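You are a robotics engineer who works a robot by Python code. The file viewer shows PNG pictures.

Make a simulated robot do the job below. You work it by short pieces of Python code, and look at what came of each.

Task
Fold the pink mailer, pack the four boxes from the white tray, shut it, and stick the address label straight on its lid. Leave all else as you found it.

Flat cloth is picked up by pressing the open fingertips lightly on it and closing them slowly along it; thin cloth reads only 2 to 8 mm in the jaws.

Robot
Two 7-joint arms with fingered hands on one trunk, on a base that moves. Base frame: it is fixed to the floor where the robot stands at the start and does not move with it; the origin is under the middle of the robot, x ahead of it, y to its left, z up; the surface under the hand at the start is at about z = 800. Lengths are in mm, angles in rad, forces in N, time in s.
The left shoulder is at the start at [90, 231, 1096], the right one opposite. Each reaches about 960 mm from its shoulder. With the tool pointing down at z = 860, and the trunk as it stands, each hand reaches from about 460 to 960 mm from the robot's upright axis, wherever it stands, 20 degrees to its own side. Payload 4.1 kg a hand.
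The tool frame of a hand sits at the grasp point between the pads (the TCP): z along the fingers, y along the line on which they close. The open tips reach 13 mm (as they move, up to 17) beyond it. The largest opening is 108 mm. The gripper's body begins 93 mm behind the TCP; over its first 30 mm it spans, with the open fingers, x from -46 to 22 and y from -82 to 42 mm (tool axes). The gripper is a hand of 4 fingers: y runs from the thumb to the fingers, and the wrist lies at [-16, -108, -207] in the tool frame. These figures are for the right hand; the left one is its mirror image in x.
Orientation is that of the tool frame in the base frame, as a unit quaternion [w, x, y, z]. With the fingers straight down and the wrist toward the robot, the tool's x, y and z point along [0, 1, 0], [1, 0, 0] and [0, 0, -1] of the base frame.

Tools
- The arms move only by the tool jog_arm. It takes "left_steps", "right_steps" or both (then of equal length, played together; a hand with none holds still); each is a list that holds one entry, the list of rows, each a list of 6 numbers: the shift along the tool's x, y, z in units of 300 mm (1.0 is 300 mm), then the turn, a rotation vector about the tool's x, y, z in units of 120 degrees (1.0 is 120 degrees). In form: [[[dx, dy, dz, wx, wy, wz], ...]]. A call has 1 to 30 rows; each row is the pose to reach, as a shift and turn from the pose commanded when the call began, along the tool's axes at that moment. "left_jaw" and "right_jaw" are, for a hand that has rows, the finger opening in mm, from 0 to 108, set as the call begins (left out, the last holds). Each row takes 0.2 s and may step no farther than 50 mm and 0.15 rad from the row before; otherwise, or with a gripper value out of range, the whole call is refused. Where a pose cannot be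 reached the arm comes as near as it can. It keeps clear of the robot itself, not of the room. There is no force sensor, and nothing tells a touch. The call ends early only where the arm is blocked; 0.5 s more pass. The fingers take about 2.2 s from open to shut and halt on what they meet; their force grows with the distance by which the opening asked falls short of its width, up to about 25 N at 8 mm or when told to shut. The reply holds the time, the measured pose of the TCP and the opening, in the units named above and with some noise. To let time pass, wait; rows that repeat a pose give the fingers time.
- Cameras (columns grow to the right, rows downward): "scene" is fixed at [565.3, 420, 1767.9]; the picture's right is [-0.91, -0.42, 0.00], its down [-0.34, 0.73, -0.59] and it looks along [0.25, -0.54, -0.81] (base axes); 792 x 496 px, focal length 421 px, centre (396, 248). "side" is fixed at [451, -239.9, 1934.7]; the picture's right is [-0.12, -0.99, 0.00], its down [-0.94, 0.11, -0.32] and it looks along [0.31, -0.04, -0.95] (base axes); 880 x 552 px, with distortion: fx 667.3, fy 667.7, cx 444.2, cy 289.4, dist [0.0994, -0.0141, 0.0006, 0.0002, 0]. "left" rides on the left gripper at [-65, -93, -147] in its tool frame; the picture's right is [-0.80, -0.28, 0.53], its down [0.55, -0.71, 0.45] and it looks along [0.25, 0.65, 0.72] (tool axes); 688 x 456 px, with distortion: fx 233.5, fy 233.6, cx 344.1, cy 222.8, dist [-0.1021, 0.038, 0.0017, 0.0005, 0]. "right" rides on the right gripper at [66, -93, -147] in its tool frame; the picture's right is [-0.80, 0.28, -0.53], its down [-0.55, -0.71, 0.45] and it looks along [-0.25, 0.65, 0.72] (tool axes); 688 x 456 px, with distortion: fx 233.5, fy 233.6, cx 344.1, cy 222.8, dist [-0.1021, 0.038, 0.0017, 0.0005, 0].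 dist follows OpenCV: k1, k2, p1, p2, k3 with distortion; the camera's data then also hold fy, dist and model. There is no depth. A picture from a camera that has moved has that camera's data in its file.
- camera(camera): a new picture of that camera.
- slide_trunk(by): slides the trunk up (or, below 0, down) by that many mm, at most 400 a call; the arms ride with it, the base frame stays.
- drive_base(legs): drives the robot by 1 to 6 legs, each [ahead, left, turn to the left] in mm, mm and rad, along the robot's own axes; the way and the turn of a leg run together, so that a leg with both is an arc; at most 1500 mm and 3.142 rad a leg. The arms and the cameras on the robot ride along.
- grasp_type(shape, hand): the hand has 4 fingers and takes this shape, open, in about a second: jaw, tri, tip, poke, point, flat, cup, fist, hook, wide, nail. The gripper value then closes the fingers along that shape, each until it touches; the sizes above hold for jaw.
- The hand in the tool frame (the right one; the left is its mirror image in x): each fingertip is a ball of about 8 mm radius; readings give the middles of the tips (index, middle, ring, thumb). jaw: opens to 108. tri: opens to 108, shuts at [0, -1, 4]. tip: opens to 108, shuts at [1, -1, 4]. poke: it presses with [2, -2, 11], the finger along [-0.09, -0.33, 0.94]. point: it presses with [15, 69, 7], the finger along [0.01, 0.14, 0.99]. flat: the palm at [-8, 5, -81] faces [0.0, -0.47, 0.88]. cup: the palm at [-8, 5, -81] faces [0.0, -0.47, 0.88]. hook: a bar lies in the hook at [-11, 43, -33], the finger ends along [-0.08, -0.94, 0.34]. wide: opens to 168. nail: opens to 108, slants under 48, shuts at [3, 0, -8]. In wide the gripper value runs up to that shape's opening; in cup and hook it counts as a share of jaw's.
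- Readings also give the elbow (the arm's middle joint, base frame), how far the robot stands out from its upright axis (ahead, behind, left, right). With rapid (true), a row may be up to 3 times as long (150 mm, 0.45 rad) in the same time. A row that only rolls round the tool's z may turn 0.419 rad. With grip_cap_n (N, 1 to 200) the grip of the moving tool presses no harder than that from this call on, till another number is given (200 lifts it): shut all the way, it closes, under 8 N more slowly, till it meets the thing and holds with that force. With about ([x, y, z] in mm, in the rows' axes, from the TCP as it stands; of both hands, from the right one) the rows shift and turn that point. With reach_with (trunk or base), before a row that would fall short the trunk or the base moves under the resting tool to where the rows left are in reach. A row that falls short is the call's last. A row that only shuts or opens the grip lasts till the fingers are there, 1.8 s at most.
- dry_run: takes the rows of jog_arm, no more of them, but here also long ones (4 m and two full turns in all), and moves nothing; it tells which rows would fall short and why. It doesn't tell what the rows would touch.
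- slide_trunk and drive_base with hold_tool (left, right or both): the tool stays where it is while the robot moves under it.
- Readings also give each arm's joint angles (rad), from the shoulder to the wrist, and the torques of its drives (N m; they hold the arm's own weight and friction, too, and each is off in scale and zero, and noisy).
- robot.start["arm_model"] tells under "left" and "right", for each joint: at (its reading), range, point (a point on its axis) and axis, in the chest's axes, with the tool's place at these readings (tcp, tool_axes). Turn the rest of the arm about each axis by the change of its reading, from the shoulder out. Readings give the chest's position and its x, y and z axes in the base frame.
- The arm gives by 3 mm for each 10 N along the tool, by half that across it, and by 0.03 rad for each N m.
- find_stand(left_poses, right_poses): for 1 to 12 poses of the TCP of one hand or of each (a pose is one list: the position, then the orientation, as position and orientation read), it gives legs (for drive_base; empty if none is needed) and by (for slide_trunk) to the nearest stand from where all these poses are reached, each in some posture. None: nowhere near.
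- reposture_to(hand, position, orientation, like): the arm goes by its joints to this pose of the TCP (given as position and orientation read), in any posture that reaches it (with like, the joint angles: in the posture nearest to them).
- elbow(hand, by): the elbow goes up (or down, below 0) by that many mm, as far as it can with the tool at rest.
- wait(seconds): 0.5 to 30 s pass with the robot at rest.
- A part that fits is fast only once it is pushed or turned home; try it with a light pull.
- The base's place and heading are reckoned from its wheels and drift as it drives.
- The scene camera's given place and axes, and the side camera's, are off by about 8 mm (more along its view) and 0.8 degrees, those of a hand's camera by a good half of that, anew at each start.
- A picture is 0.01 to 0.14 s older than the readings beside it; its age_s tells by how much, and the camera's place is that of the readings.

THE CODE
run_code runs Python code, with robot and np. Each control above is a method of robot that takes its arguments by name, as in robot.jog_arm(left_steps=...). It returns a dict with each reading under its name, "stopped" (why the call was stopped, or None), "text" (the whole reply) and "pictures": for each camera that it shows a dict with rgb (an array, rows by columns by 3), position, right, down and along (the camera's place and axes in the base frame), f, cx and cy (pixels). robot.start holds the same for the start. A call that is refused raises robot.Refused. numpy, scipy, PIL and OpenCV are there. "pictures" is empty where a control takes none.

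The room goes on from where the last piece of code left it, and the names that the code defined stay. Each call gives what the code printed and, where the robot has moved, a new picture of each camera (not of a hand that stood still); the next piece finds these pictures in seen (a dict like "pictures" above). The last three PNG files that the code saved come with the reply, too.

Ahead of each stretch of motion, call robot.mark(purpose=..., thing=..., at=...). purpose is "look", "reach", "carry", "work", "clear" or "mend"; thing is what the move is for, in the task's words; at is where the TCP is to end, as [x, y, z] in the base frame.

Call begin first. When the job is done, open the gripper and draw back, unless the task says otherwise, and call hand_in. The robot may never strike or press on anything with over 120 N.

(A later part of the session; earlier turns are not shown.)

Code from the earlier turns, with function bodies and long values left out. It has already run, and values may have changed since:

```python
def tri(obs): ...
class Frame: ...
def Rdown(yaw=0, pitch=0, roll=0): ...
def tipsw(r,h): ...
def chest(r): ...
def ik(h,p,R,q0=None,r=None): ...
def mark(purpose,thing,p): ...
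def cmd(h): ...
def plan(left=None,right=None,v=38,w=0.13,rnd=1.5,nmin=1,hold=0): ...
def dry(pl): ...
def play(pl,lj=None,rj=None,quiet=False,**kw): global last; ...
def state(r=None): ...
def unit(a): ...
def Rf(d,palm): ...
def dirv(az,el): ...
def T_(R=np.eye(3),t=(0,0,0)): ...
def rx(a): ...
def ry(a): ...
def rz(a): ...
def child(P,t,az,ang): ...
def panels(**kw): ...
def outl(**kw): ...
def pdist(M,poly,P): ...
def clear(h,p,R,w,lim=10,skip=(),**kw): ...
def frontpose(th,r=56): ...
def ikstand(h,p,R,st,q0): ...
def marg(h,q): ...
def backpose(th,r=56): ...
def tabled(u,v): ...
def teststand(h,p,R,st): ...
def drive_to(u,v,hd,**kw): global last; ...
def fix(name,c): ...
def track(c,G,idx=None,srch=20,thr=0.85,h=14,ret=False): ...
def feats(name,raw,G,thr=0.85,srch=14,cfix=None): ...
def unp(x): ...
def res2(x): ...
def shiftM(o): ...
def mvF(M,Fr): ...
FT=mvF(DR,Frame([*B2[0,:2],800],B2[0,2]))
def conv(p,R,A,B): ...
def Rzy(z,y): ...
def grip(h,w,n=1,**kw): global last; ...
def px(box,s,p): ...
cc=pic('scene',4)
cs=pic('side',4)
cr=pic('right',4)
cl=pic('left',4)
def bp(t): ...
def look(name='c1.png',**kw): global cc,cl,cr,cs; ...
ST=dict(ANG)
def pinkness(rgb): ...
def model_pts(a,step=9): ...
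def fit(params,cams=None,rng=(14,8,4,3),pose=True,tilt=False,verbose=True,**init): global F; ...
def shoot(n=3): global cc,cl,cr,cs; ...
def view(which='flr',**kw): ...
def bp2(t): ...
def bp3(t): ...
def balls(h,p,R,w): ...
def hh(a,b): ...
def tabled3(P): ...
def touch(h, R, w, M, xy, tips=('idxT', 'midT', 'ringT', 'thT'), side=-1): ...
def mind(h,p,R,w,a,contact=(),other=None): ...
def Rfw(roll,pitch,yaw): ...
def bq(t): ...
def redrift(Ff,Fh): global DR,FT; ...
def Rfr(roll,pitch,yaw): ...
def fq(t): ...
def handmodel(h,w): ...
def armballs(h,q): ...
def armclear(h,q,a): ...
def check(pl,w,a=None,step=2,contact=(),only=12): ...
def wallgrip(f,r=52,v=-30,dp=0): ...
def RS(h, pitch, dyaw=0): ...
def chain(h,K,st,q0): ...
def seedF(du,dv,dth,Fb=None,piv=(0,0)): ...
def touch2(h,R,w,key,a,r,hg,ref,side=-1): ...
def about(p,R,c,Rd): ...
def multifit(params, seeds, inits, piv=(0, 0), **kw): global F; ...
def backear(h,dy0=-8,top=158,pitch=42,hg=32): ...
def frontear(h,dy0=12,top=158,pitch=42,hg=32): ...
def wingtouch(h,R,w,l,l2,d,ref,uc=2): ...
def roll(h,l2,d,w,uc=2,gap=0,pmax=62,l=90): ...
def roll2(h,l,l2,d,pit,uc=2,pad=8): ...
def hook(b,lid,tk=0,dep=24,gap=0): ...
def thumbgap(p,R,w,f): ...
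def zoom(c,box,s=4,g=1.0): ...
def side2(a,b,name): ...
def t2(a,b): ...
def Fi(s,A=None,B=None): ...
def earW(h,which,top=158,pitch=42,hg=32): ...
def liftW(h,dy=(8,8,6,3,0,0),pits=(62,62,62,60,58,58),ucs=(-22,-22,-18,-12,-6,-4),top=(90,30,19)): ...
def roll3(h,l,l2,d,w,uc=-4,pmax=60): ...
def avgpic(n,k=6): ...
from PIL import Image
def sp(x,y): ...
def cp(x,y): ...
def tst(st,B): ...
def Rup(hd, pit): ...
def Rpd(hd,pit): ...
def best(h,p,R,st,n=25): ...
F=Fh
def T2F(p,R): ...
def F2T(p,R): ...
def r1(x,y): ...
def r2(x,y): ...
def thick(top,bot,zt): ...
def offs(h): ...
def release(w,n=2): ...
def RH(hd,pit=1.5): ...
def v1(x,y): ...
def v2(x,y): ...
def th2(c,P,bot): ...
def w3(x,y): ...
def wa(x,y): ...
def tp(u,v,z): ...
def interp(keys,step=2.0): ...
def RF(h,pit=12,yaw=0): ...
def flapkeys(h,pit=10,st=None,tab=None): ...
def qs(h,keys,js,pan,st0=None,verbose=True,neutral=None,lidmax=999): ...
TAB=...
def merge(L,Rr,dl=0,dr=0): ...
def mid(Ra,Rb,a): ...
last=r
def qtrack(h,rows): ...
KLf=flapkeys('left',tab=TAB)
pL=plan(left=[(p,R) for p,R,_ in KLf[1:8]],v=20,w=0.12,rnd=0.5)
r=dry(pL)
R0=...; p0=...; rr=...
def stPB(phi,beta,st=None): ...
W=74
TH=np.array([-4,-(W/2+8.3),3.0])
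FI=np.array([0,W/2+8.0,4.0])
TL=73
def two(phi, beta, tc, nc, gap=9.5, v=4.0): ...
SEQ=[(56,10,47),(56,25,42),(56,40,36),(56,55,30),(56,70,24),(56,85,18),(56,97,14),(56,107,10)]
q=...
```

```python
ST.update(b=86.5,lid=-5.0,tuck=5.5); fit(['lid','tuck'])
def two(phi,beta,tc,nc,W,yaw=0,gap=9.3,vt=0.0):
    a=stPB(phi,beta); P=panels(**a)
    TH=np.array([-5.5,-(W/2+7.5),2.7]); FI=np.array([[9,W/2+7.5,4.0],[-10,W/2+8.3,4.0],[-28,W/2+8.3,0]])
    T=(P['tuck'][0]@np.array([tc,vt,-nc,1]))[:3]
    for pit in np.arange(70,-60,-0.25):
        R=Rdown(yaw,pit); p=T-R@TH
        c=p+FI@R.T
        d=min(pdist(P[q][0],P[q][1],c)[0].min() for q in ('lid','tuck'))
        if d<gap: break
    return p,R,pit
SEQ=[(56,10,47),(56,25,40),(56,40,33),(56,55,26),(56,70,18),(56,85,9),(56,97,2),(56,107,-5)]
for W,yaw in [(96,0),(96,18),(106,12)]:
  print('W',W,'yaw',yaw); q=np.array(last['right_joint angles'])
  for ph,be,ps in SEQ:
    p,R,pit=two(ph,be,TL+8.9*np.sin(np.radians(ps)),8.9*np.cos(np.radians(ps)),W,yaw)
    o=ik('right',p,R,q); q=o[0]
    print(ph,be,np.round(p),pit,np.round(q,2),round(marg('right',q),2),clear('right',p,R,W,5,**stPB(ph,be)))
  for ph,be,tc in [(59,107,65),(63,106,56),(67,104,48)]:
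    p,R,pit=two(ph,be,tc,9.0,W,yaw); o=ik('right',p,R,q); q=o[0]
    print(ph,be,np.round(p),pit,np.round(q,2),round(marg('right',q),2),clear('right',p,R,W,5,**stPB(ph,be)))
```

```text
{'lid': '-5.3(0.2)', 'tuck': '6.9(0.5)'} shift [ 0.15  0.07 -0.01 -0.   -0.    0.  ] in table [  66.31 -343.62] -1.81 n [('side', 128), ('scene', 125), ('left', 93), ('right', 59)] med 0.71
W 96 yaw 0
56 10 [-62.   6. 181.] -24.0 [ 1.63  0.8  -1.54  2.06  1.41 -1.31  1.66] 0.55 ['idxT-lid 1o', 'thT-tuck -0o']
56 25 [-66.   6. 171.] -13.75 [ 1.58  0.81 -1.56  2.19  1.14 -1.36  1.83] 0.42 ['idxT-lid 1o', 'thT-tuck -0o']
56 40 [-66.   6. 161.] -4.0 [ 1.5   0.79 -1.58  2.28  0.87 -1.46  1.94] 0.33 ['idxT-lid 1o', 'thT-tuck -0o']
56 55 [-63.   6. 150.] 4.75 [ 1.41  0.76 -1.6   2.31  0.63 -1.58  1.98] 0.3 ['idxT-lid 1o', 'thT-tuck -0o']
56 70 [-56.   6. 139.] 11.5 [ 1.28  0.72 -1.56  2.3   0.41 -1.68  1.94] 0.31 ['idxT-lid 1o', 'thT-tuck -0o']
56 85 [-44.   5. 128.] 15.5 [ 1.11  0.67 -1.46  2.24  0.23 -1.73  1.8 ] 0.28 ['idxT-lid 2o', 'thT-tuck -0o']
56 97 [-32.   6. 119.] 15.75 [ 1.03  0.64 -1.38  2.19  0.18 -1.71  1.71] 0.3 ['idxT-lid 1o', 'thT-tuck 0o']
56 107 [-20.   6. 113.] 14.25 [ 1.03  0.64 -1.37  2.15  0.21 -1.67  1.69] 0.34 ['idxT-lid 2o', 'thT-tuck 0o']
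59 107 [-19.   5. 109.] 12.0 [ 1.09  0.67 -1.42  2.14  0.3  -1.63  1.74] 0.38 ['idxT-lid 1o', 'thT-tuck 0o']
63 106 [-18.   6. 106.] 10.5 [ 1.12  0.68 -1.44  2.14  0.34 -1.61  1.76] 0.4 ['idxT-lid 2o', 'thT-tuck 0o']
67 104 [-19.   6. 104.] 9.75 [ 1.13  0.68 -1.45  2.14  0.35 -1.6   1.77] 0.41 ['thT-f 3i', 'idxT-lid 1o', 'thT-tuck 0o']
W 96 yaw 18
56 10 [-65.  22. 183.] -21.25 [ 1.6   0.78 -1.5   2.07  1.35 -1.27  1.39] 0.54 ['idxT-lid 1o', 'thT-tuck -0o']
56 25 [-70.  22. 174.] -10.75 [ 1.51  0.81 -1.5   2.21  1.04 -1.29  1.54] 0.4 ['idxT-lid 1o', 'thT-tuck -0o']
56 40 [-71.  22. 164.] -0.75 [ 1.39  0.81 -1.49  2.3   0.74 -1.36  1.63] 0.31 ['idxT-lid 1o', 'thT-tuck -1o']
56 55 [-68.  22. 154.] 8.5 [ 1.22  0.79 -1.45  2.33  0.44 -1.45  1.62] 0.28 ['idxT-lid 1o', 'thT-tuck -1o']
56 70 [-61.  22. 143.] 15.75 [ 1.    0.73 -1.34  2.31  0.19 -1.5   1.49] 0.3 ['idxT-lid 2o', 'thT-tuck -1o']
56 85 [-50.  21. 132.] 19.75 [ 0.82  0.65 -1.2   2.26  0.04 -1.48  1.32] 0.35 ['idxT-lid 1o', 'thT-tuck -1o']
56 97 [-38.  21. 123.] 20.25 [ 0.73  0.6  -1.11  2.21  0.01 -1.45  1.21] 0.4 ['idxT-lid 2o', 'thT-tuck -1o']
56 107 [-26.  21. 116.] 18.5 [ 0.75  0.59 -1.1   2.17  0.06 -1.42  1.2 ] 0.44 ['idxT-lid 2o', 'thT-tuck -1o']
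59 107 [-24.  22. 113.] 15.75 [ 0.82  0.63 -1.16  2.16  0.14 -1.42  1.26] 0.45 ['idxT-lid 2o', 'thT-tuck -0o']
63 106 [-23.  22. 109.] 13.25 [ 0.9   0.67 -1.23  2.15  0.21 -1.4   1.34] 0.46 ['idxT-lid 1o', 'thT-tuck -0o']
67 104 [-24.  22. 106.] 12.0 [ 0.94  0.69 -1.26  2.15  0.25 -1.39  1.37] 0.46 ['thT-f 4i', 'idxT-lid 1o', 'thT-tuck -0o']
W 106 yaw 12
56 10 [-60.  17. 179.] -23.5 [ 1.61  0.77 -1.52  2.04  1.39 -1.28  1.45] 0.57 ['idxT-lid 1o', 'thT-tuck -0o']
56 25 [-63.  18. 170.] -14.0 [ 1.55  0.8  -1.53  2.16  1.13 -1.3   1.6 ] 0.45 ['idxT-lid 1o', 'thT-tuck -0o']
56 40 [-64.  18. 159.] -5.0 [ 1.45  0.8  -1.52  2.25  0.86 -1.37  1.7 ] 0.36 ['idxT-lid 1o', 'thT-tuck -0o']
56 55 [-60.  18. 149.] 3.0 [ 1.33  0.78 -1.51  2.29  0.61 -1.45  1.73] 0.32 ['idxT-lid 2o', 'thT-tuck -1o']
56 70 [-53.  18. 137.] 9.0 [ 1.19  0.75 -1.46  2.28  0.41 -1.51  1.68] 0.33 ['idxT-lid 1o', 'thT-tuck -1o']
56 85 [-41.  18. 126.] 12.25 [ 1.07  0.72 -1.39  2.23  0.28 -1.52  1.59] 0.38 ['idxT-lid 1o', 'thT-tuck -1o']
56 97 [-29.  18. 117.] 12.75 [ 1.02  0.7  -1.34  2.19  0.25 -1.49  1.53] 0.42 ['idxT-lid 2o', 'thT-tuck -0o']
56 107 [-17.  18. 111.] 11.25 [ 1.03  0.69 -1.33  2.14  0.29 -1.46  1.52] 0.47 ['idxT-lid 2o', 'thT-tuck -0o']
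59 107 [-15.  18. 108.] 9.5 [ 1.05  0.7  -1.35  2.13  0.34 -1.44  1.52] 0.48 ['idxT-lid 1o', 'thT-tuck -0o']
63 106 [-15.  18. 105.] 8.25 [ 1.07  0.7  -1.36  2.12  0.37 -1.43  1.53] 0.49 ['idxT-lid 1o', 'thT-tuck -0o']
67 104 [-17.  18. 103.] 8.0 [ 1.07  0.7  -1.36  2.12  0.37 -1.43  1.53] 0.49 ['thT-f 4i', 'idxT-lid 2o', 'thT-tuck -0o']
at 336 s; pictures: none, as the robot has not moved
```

```python
W=96; YW=8
HG=panels(**ST)['lid'][0][:3,3]; print(HG,ST)
def fing(r,th,pit,v=12.5):
    R=Rdown(YW,pit); c=HG+np.array([-r*np.sin(np.radians(th)),0,r*np.cos(np.radians(th))])
    p=c-R@np.array([0,W/2+8,4.0]); p[1]=v; return p,R
P1=[(186,-16,16),(184,-8,14),(180,5,9),(170,18,2),(156,31,-7),(142,43,-15),(130,52.5,-21)]
K1=[(*fing(*a),W) for a in P1]
s1,n1=qs('right',K1,['lid','tuck'],['lid','tuck'],neutral=[0,3]); print(s1['lid']+s1['b']-90,s1['tuck'])
pE,RE,pit=two(56,10,TL+6.5,6.1,W,YW); print(pE,pit)
p0,R0=cmd('right')
pa,Ra=K1[0][:2]
pr=plan(right=[(p0+[-4,1,25],R0,16),(np.array([-20,-20,120.]),Rdown(3,-5)),(np.array([-28,5,230.]),Rdown(YW,10)),(np.array([-5,12,310.]),Rdown(YW,18)),(np.array([pa[0]-6,12.5,312.]),Rdown(YW,18)),(pa,Ra,26)],v=42)['right']
check({'right':pr},{'left':54,'right':96},step=1,only=16); qtrack('right',pr); qtrack('right',[k[:2] for k in K1])
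RLs=RS('left',8)
q0,Q0=cmd('left')
pL=plan(left=[(np.array([80,215,150.]),mid(Q0,RLs,0.35)),(np.array([112,215,100.]),RLs)],v=40,w=0.13)['left']
check({'left':pL},{'left':54,'right':4},step=1,only=25); qtrack('left',pL)
q=np.array([0.7,0.5,-0.5,1.6,1.4,-1.3,-0.5])
for p in [(112,120,70),(110,25,50),(99,25,45)]:
    o=ik('left',np.array(p,float),RLs,q); q=o[0]; print(p,np.round(q,2),round(marg('left',q),2),round(o[1],1),clear('left',np.array(p,float),RLs,4,14,**stPB(56,10)))
```

```text
[80.76  0.   78.85] {'f': np.float64(87.64394746815553), 'b': 86.5, 'fl': 90, 'fr': 90, 'bl': 90, 'br': 90, 'lid': np.float64(-5.334898922348369), 'tuck': np.float64(6.9498908535740185), 'dl': np.float64(90.42273167467171), 'dr': np.float64(90.7690280505046), 'l': np.float64(90.54198862316314), 'r': 90.5, 'l2': np.float64(179.343394074007), 'r2': 179.5}
[ 52.  12. 251.] 96 {'lid': 2, 'tuck': 7} [('lid', 'idxT', -27.9), ('tuck', 'idx1', 0.0)]
[ 10.  12. 253.] 96 {'lid': 11, 'tuck': 7} [('lid', 'idxT', -20.7), ('tuck', 'idxT', 0.1)]
[-27.  12. 243.] 96 {'lid': 24, 'tuck': 7} [('lid', 'idxT', -11.6), ('tuck', 'idxT', 0.1)]
[-54.  12. 223.] 96 {'lid': 38, 'tuck': 7} [('lid', 'idxT', -1.2), ('tuck', 'idxT', 0.2)]
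[-69.  12. 201.] 96 {'lid': 51, 'tuck': 6} [('lid', 'idxT', 0.2), ('tuck', 'idxT', -2.3)]
[-73.  12. 182.] 96 {'lid': 61, 'tuck': 5} [('lid', 'idxT', 0.3), ('tuck', 'thT', -3.2)]
57.01688997993452 5.218466712643831
[-62.95  12.69 181.21] -23.25
r 0 [ 13. -39.  40.] (-9.9, 'mid1-b') 
r 1 [ 10. -38.  56.] (-8.7, 'mid1-lid') 
r 2 [ -2. -31.  83.] (6.8, 'mid2-lid') 
r 10 [ 70.  12. 302.] (13.3, 'idxT-tuck') 
r 11 [ 75.  12. 278.] (12.1, 'idx2-tuck') 
r 12 [ 77.  12. 255.] (2.5, 'idx1-tuck') 
r 13 [ 78.  12. 246.] (-2.8, 'idx1-tuck') 
right 0 [ 1.19  0.74 -1.45  1.87  0.87 -1.29  1.53] 0.71
right 3 [ 1.31  0.81 -1.48  2.12  0.79 -1.38  1.69] 0.49
right 6 [ 1.5   0.87 -1.49  2.3   0.67 -1.46  1.78] 0.31
right 9 [ 1.57  0.87 -1.43  2.14  0.67 -1.38  1.66] 0.47
right 12 [ 1.42  0.8  -1.37  2.01  0.58 -1.35  1.57] 0.6
right 13 [ 1.39  0.79 -1.37  2.    0.57 -1.35  1.56] 0.61
right 0 [ 1.39  0.79 -1.37  2.    0.57 -1.35  1.56] 0.61
right 3 [ 1.61  0.86 -1.5   2.24  0.92 -1.38  1.73] 0.37
right 6 [ 1.61  0.8  -1.53  2.12  1.33 -1.3   1.59] 0.49
left 0 [ 0.43  0.49 -0.19  1.76  1.41 -0.81  0.73] 0.85
left 3 [ 0.55  0.5  -0.08  1.54  1.64 -1.09  0.22] 0.9
left 6 [ 0.7   0.56 -0.13  1.31  1.76 -1.29 -0.2 ] 0.72
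left 9 [ 0.85  0.6  -0.3   1.15  1.81 -1.38 -0.55] 0.63
left 12 [ 0.98  0.62 -0.49  1.07  1.82 -1.42 -0.86] 0.57
left 15 [ 1.06  0.64 -0.68  1.09  1.8  -1.39 -1.1 ] 0.59
left 16 [ 1.07  0.65 -0.7   1.1   1.79 -1.39 -1.13] 0.6
(112, 120, 70) [ 1.06  0.5  -0.74  1.1   1.68 -1.29 -1.04] 0.6 0.0 ['idx2-b 14o', 'idx2-lid 14o']
(110, 25, 50) [ 1.11  0.33 -0.79  1.02  1.61 -1.19 -0.98] 0.52 0.0 ['idx2-b 10o', 'idx2-lid 10o']
(99, 25, 45) [ 1.08  0.36 -0.8   1.09  1.6  -1.18 -0.94] 0.59 0.0 ['idx2-b -1o', 'idx2-lid -1o']
at 336 s; pictures: none, as the robot has not moved
```

```python
P1=[(187,-17.5,16),(184,-8,14),(180,5,9),(170,18,2),(157,31,-6),(145,42,-13),(134,51.5,-18)]
K1=[(*fing(*a),W) for a in P1]
pa,Ra=K1[0][:2]
pr=plan(right=[(p0+[-9,1,22],R0,18),(np.array([-26,-20,120.]),Rdown(3,-5)),(np.array([-32,5,230.]),Rdown(YW,10)),(np.array([-8,12,312.]),Rdown(YW,18)),(np.array([pa[0]-4,12.5,314.]),Rdown(YW,18)),(pa,Ra,26)],v=42)['right']
pl=merge(pL,pr)
r=dry(pl); print(r['text'][:40])
if 'short' not in r['text']:
    mark('reach','pink mailer lid',pa)
    play(pl,lj=4,rj=W,quiet=True); state()
    shoot(); fit(['lid','tuck','dl','dr']); view()
```

```text
rows 17 every row is in reach
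left fingertips at the last pose, as now bent (base frame): [[942.0, -119.0, 900.0], [959.0, -126.0, 900.0], [974.0, -133.0, 904.0], [978.0, -60.0, 891.0]]
right fingertips at the last pose, as now bent (base frame): [[870.0, -262.0, 1044.0], [866.0, -281.0, 1044.0], [860.0, -297.0, 1048.0], [849.0, -265.0, 1040.0]]
every row is in reach
left fingertips at
left at [111.12 215.13  98.1 ] off [-0.88  0.13 -1.9 ] rot [-0.1   0.16  0.24] w 4.6 
   q [ 0.96  0.53 -0.39  1.15  1.53 -1.56 -1.08] tq [25.74  9.2   6.08  7.27  0.2   0.28  0.23] 
   tips [[-7.8, 9.2, 3.9], [10.4, 10.1, 4.4], [26.9, 10.7, 0.2], [-1.3, -10.9, 2.9]]
right at [ 84.53  10.48 245.2 ] off [ 1.93 -2.02 -0.41] rot [-0.23 -0.13 -0.12] w 97.1 
   q [ 1.44  0.81 -1.41  2.01  0.58 -1.33  1.59] tq [22.36  5.82 10.98  1.15 -1.53  0.17 -0.01] 
   tips [[9.2, 55.1, 4.1], [-10.5, 56.6, 4.8], [-26.1, 56.1, -0.6], [-7.0, -55.4, 3.3]]
{'lid': '-3.2(0.1)', 'tuck': '4.3(0.4)', 'dl': '90.7(0.2)', 'dr': '92.7(0.3)'} shift [ 0.58 -0.81  0.5  -0.    0.    0.  ] in table [  66.86 -344.45] -1.31 n [('side', 117), ('scene', 124), ('left', 130), ('right', 97)] med 0.75
at 340 s; pictures: scene, right, left, side, c1.png, c2.png, c3.png
```

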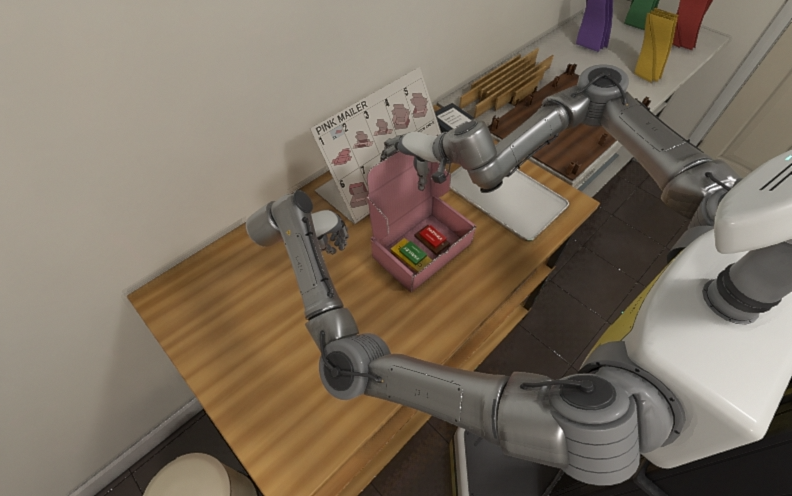

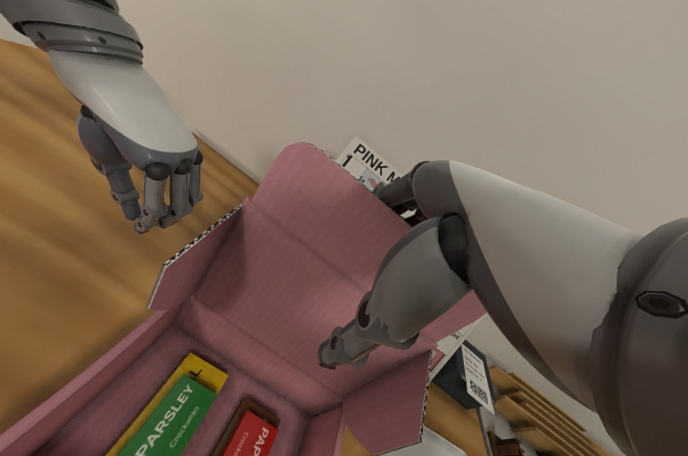

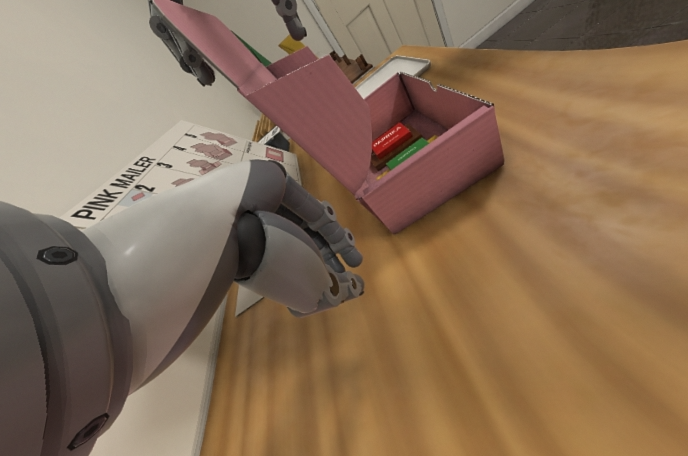

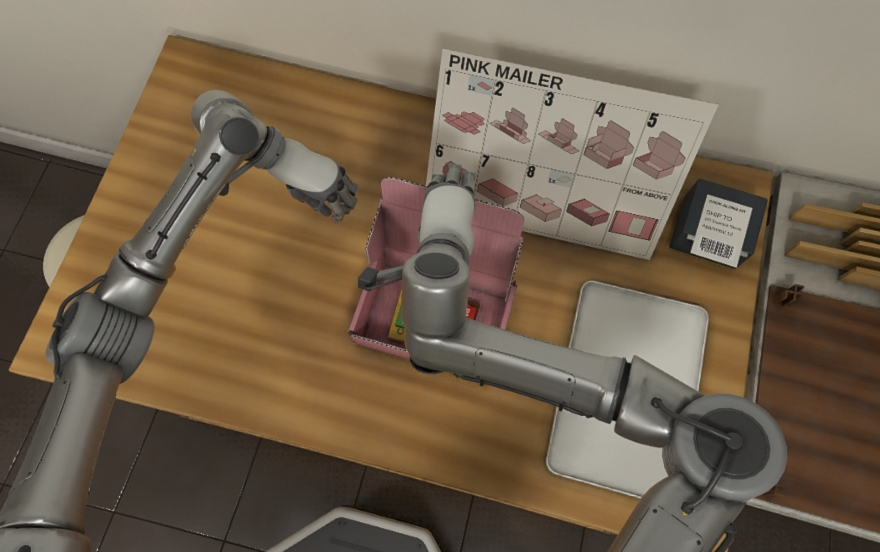

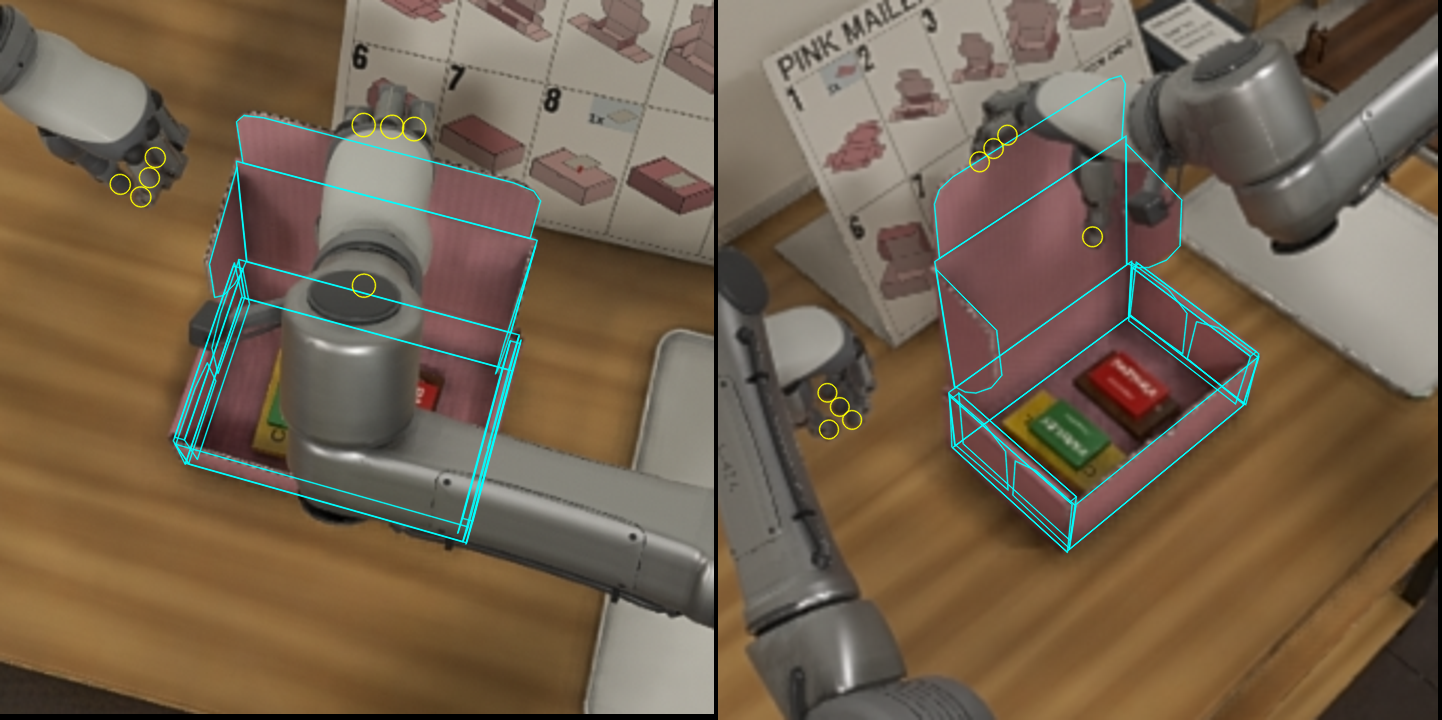

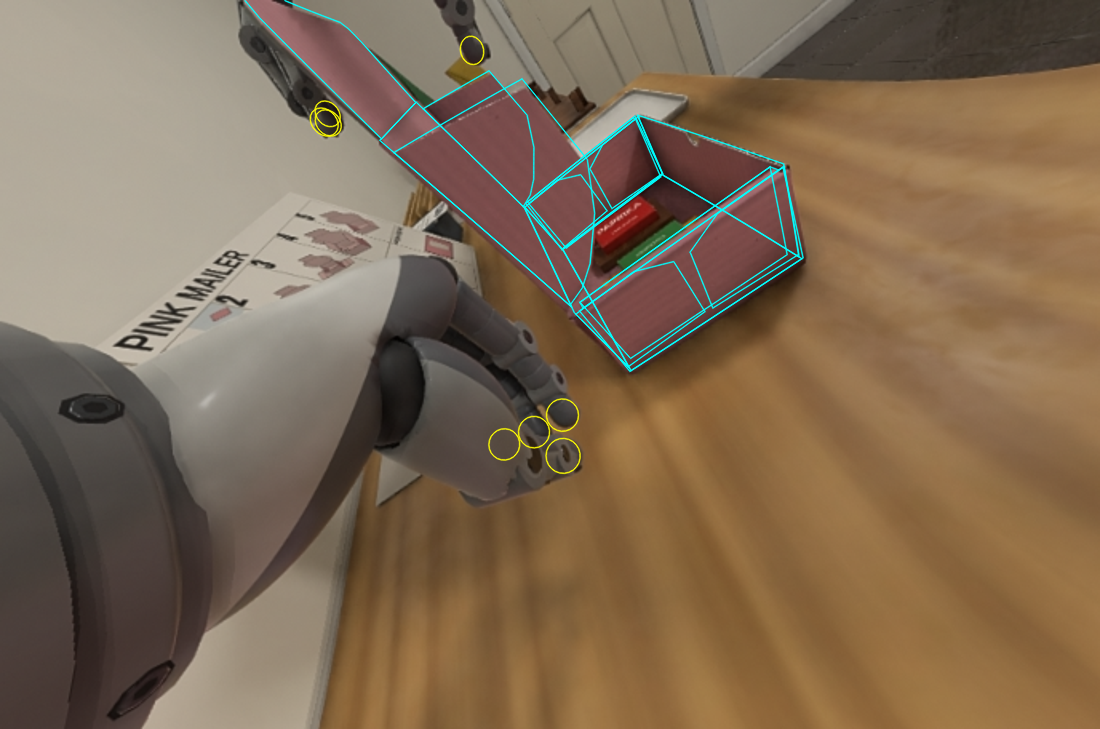

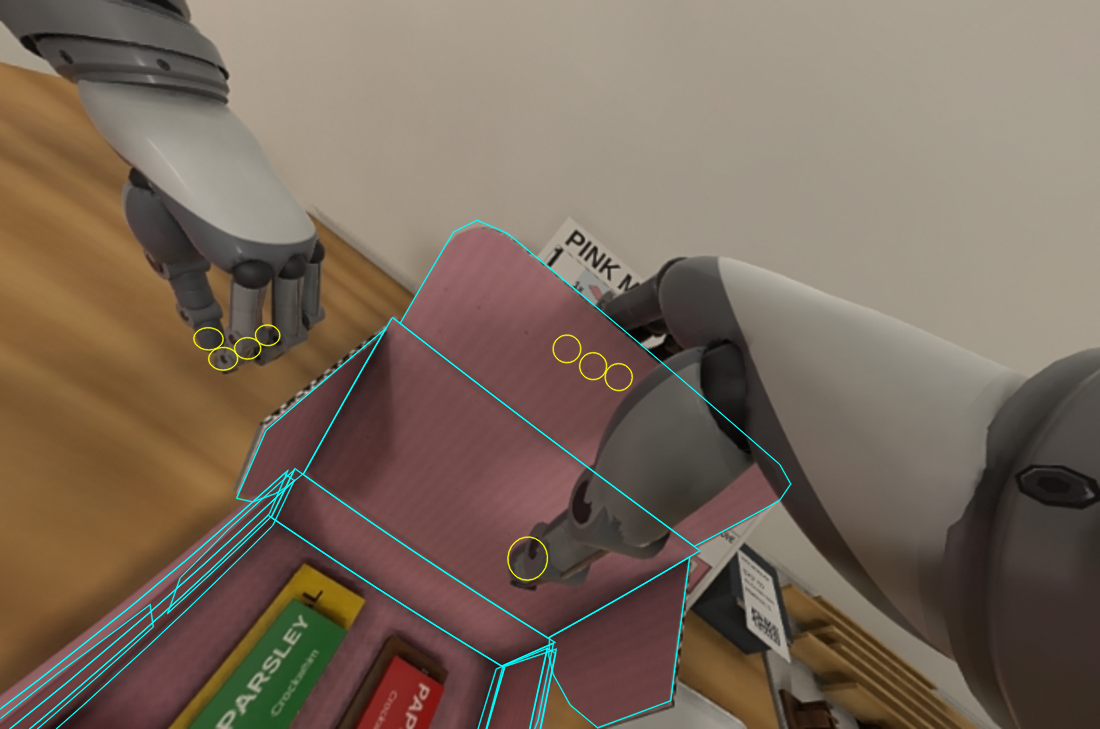

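```python
pl=plan(right=[k[:2] for k in K1[1:5]],v=24,w=0.1,rnd=0.6)
mark('work','pink mailer lid',K1[-1][0])
play(pl,quiet=True); state()
shoot(); multifit(['lid','tuck','dl','dr'],[(0,0,0),(-10,0,0),(-20,0,0)],[dict(lid=37,tuck=6),dict(lid=30,tuck=12)]); view()
```

```text
left at [112.36 215.15  98.3 ] off [-0.95  0.32 -1.7 ] rot [-0.09  0.17  0.24] w 4.6 
   q [ 0.96  0.53 -0.39  1.15  1.53 -1.56 -1.08] tq [25.65  8.67  5.84  7.38  0.17  0.33  0.22] 
   tips [[-7.8, 9.2, 3.9], [10.4, 10.1, 4.4], [26.9, 10.7, 0.2], [-1.3, -10.9, 2.9]]
right at [-56.2    8.93 222.9 ] off [-1.37 -3.57 -0.36] rot [-0.35  0.04 -0.03] w 97.6 
   q [ 1.49  0.83 -1.33  2.27  1.05 -1.51  1.66] tq [20.05  4.72  9.44  1.64 -1.27  0.1  -0.03] 
   tips [[9.2, 55.1, 4.1], [-10.5, 56.6, 4.8], [-26.1, 56.1, -0.6], [-7.0, -55.4, 3.3]]
{'lid': '34.4(0.2)', 'tuck': '9.6(0.9)', 'dl': '85.4(0.4)', 'dr': '86.7(0.4)'} shift [-10.71  -0.34   2.81   0.     0.     0.  ] in table [  36.15 -344.08] 1.5 n [('side', 71), ('scene', 58), ('left', 17), ('right', 52)] med 1.32
at 342 s; pictures: scene, right, side, c1.png, c2.png, c3.png
```

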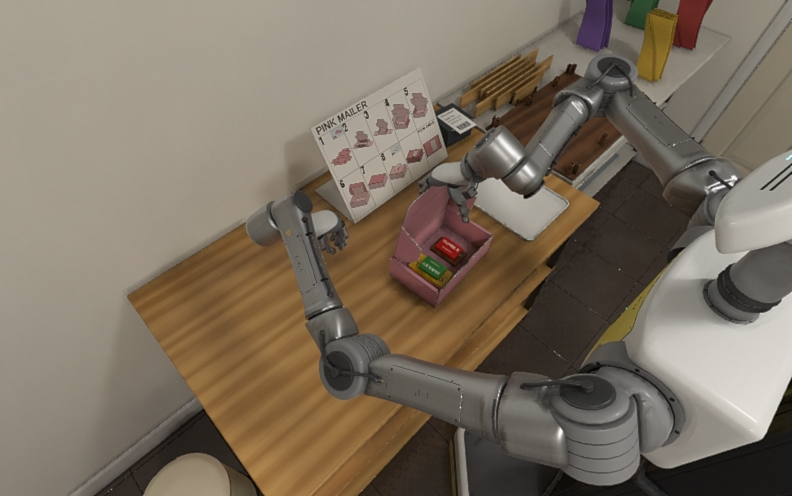

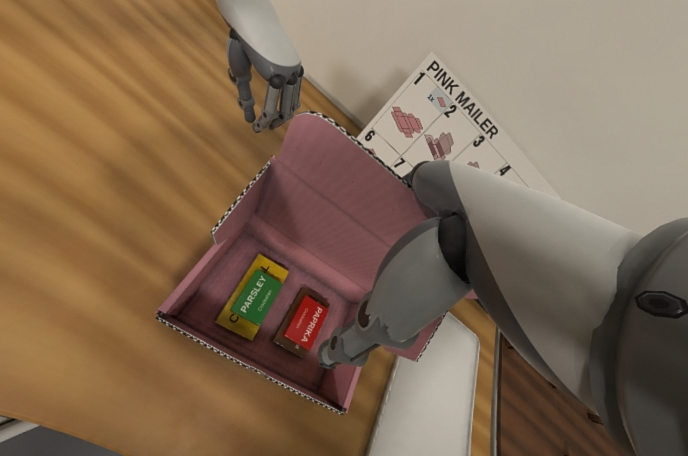

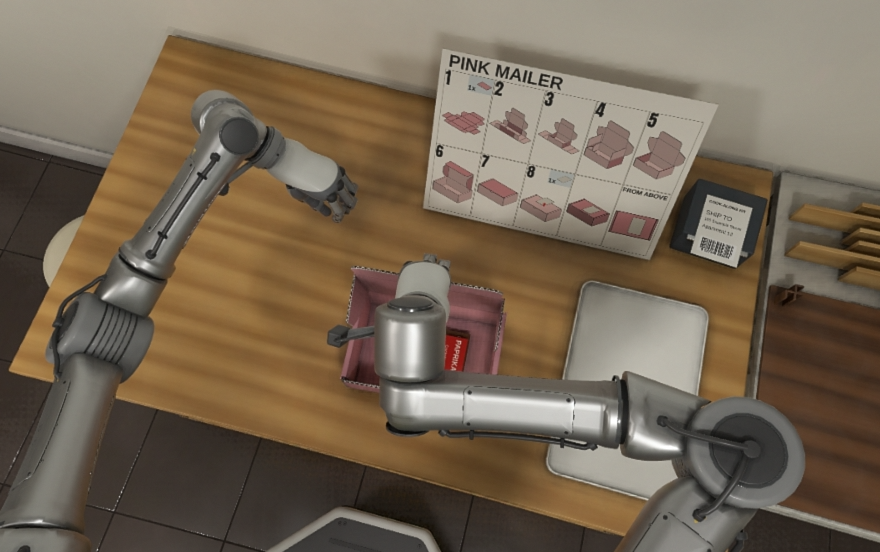

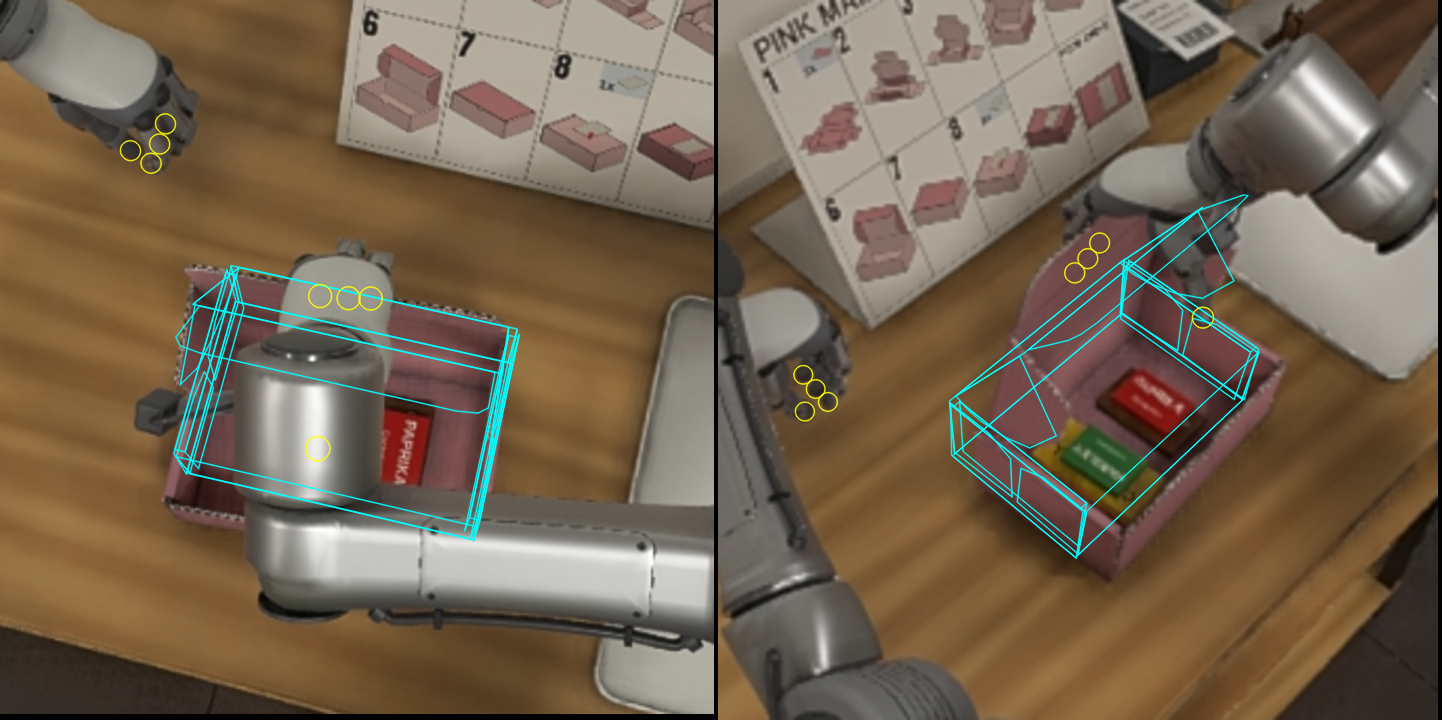

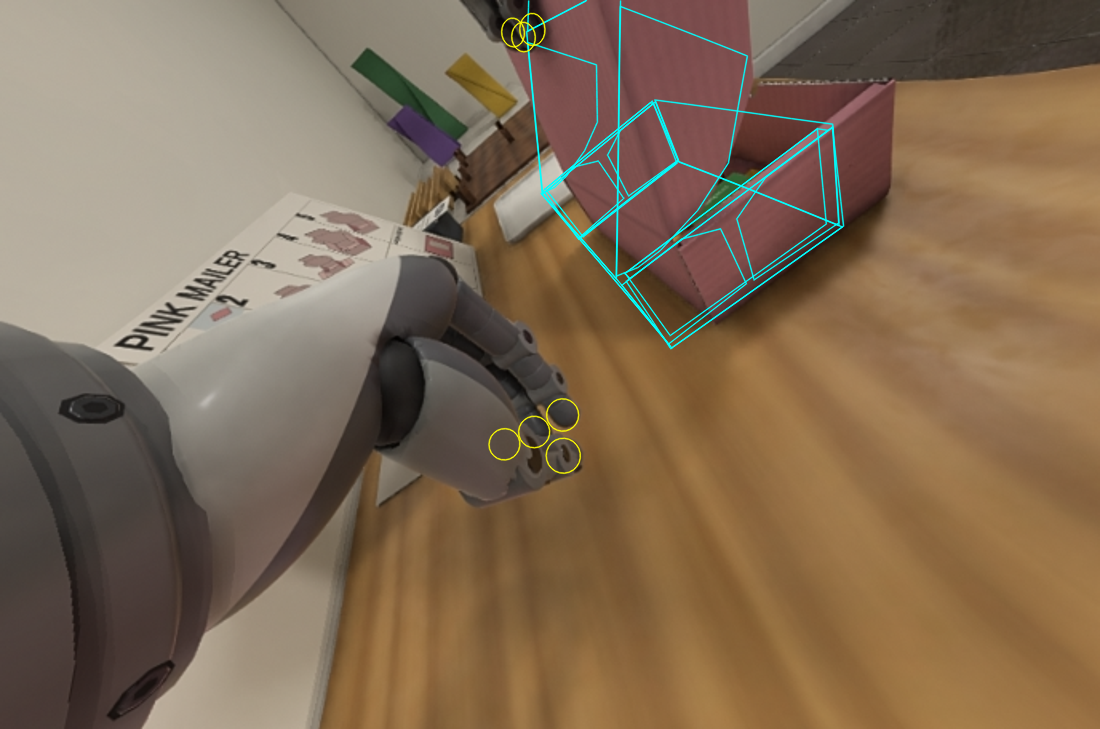

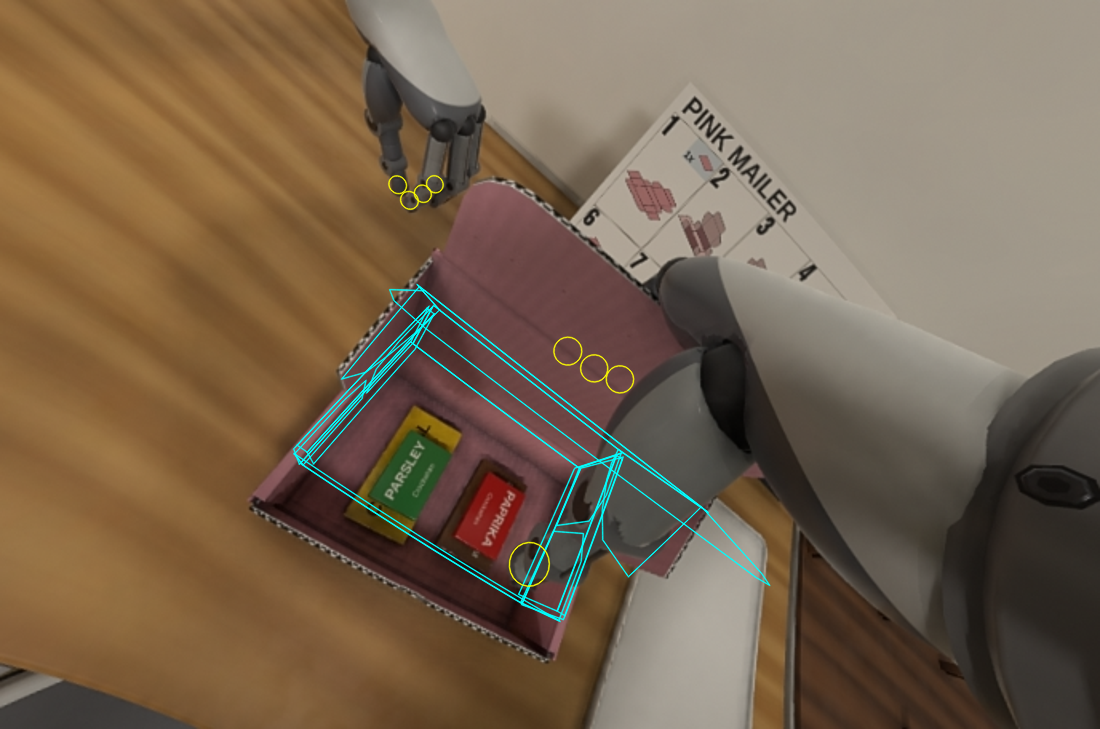

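```python
def h16(x,y): return (x/1.6-0.5,y/1.6-0.5)
for n,obs in [('FLtop',[(cr,h16(250,500)),(cl,h16(895,80)),(cc,(437,291))]),('FLbot',[(cl,h16(889,190)),(cc,(436,307))]),('RLbot',[(cl,h16(717,322)),(cc,(389,271))]),('RLtop',[(cl,h16(678,243)),(cc,(391,256))]),('FRtop',[(cr,h16(551,660)),(cc,(493,236))]),('lidL',[(cr,h16(436,248)),(cs,(350,268))])]:
    o=tri(obs); print(n,np.round(FT.l(o[0]),1),o[1])
Image.fromarray(cc['rgb']).crop((370,160,520,320)).resize((1050,1120),Image.BICUBIC).save('z1.png')
Image.fromarray(cl['rgb']).crop((290,0,600,230)).resize((1240,920),Image.BICUBIC).save('z2.png')
print([np.round(FT.l(t),1) for t in tipsw(last,'right')])
```

```text
FLtop [ -80.5 -229.6   80.7] [array([ 0. , -0.6]), array([-3.6, -0.5]), array([-0.1,  1.1])]
FLbot [ -83.4 -232.5    1.2] [array([-1.6, -0.6]), array([-0.2,  0.6])]
RLbot [  74.  -215.3   10.6] [array([-3.6, -1.8]), array([-0.4,  1.7])]
RLtop [  71.4 -221.4   82.4] [array([-1.9, -0.5]), array([-0. ,  0.7])]
FRtop [ -65.4 -473.5   70.5] [array([-0.1, -0.1]), array([ 0.1, -0.1])]
lidL [  58.  -224.9  214.3] [array([-2.6, -2.3]), array([1.9, 0.4])]
[array([  63.8, -318.9,  212.9]), array([  67.5, -338.3,  212.2]), array([  69.4, -353.7,  217.7]), array([ -43.4, -347.6,  225.5])]
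at 342 s; pictures: z1.png, z2.png
```

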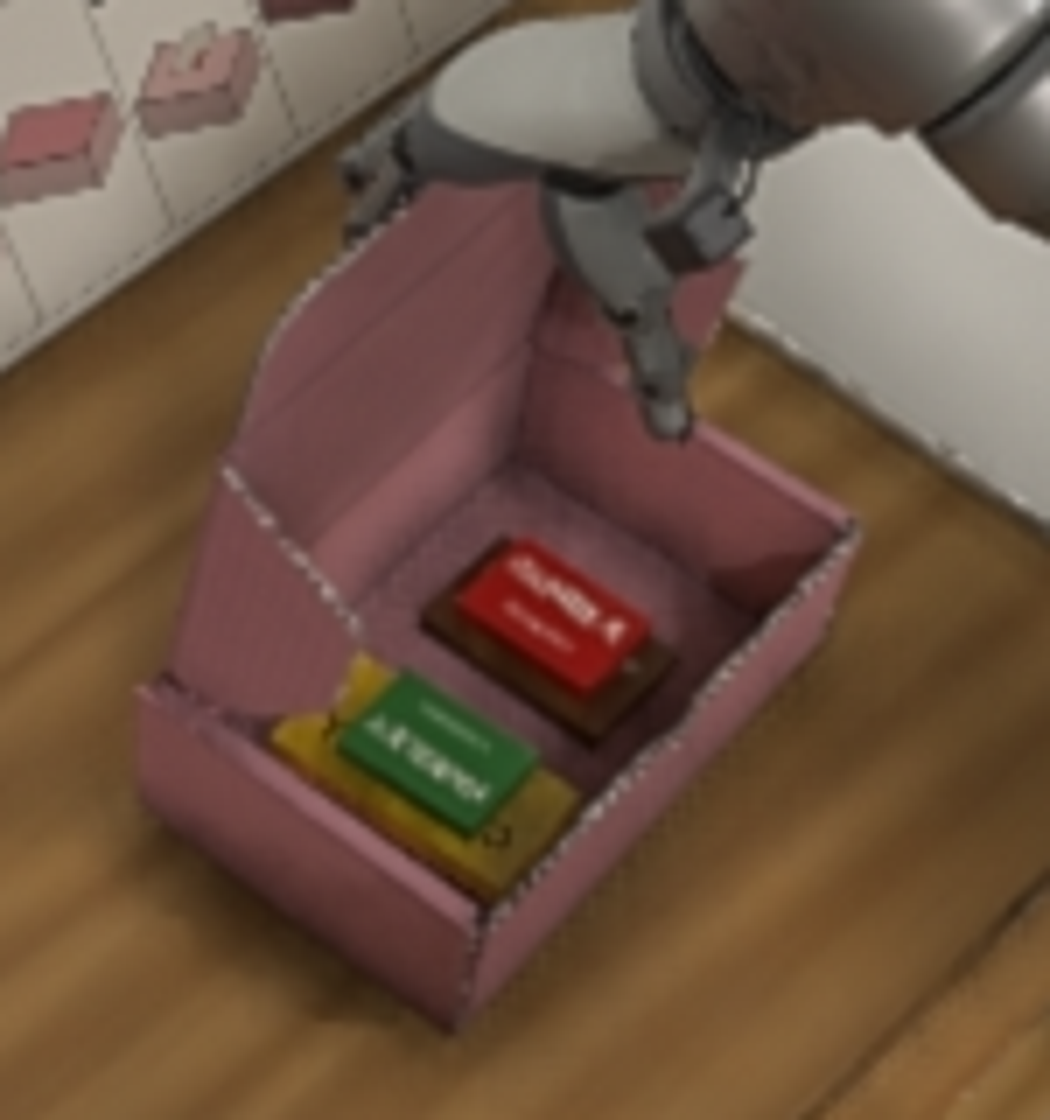

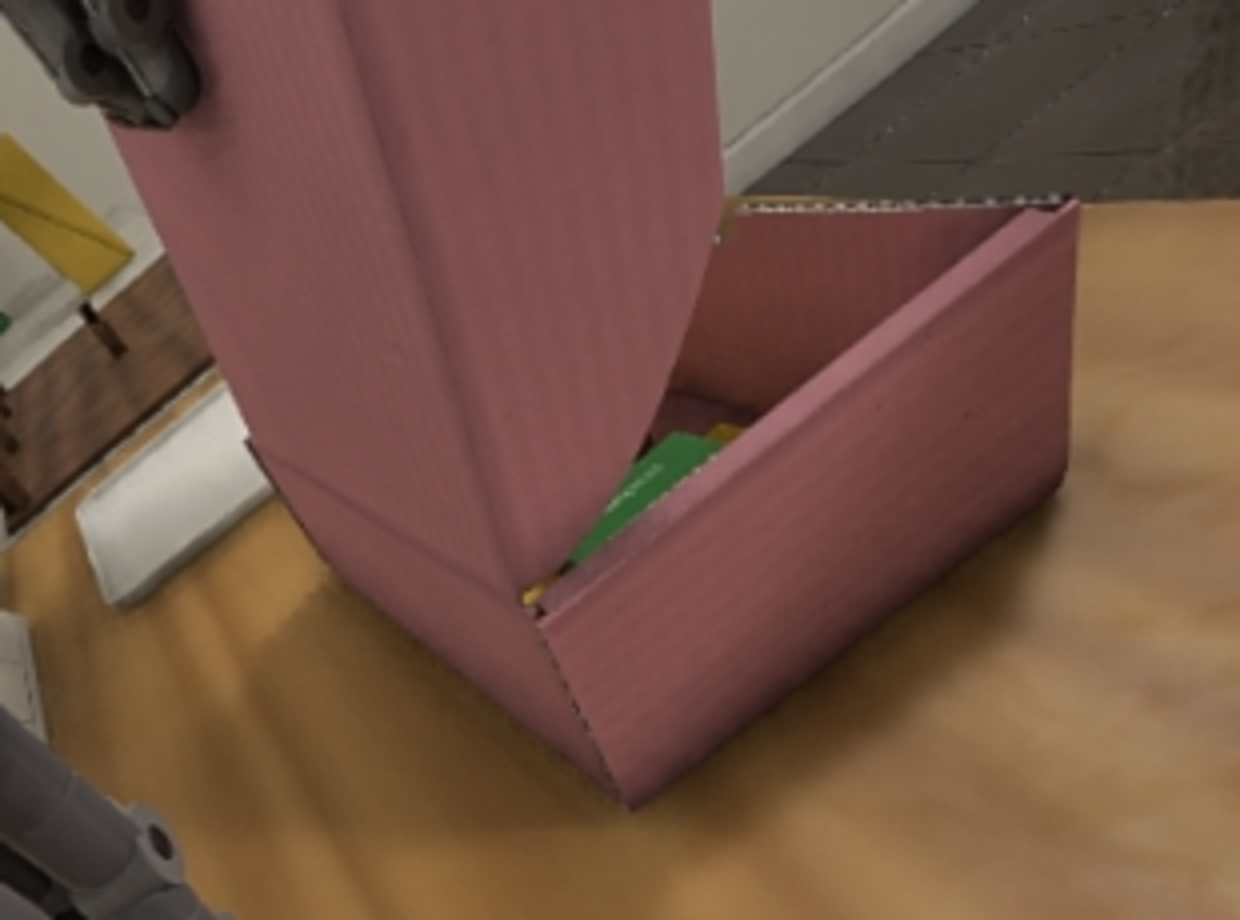

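```python
F=Frame(FT.w([0,-345,0]),FT.th+np.radians(4.5)); ST.update(f=87.5,b=86.5,lid=11,tuck=6,dl=90,dr=90); shoot()
import inspect
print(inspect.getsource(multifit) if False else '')
print(ST)
view()
state()
```

```text
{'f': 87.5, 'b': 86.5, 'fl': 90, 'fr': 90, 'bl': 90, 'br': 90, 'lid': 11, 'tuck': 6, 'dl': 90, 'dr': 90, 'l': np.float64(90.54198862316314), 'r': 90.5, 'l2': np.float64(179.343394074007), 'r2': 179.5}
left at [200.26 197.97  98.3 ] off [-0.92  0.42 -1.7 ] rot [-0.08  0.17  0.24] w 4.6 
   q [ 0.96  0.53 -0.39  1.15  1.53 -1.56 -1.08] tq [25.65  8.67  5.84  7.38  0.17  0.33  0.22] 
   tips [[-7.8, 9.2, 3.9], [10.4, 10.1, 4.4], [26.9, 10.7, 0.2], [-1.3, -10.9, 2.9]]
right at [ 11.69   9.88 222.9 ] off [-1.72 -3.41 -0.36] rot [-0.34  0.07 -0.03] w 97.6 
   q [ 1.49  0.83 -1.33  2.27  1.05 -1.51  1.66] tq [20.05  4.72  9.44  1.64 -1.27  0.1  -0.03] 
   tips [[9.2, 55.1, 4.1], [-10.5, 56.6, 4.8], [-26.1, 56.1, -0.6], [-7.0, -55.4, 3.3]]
at 342 s; pictures: c1.png, c2.png, c3.png
```

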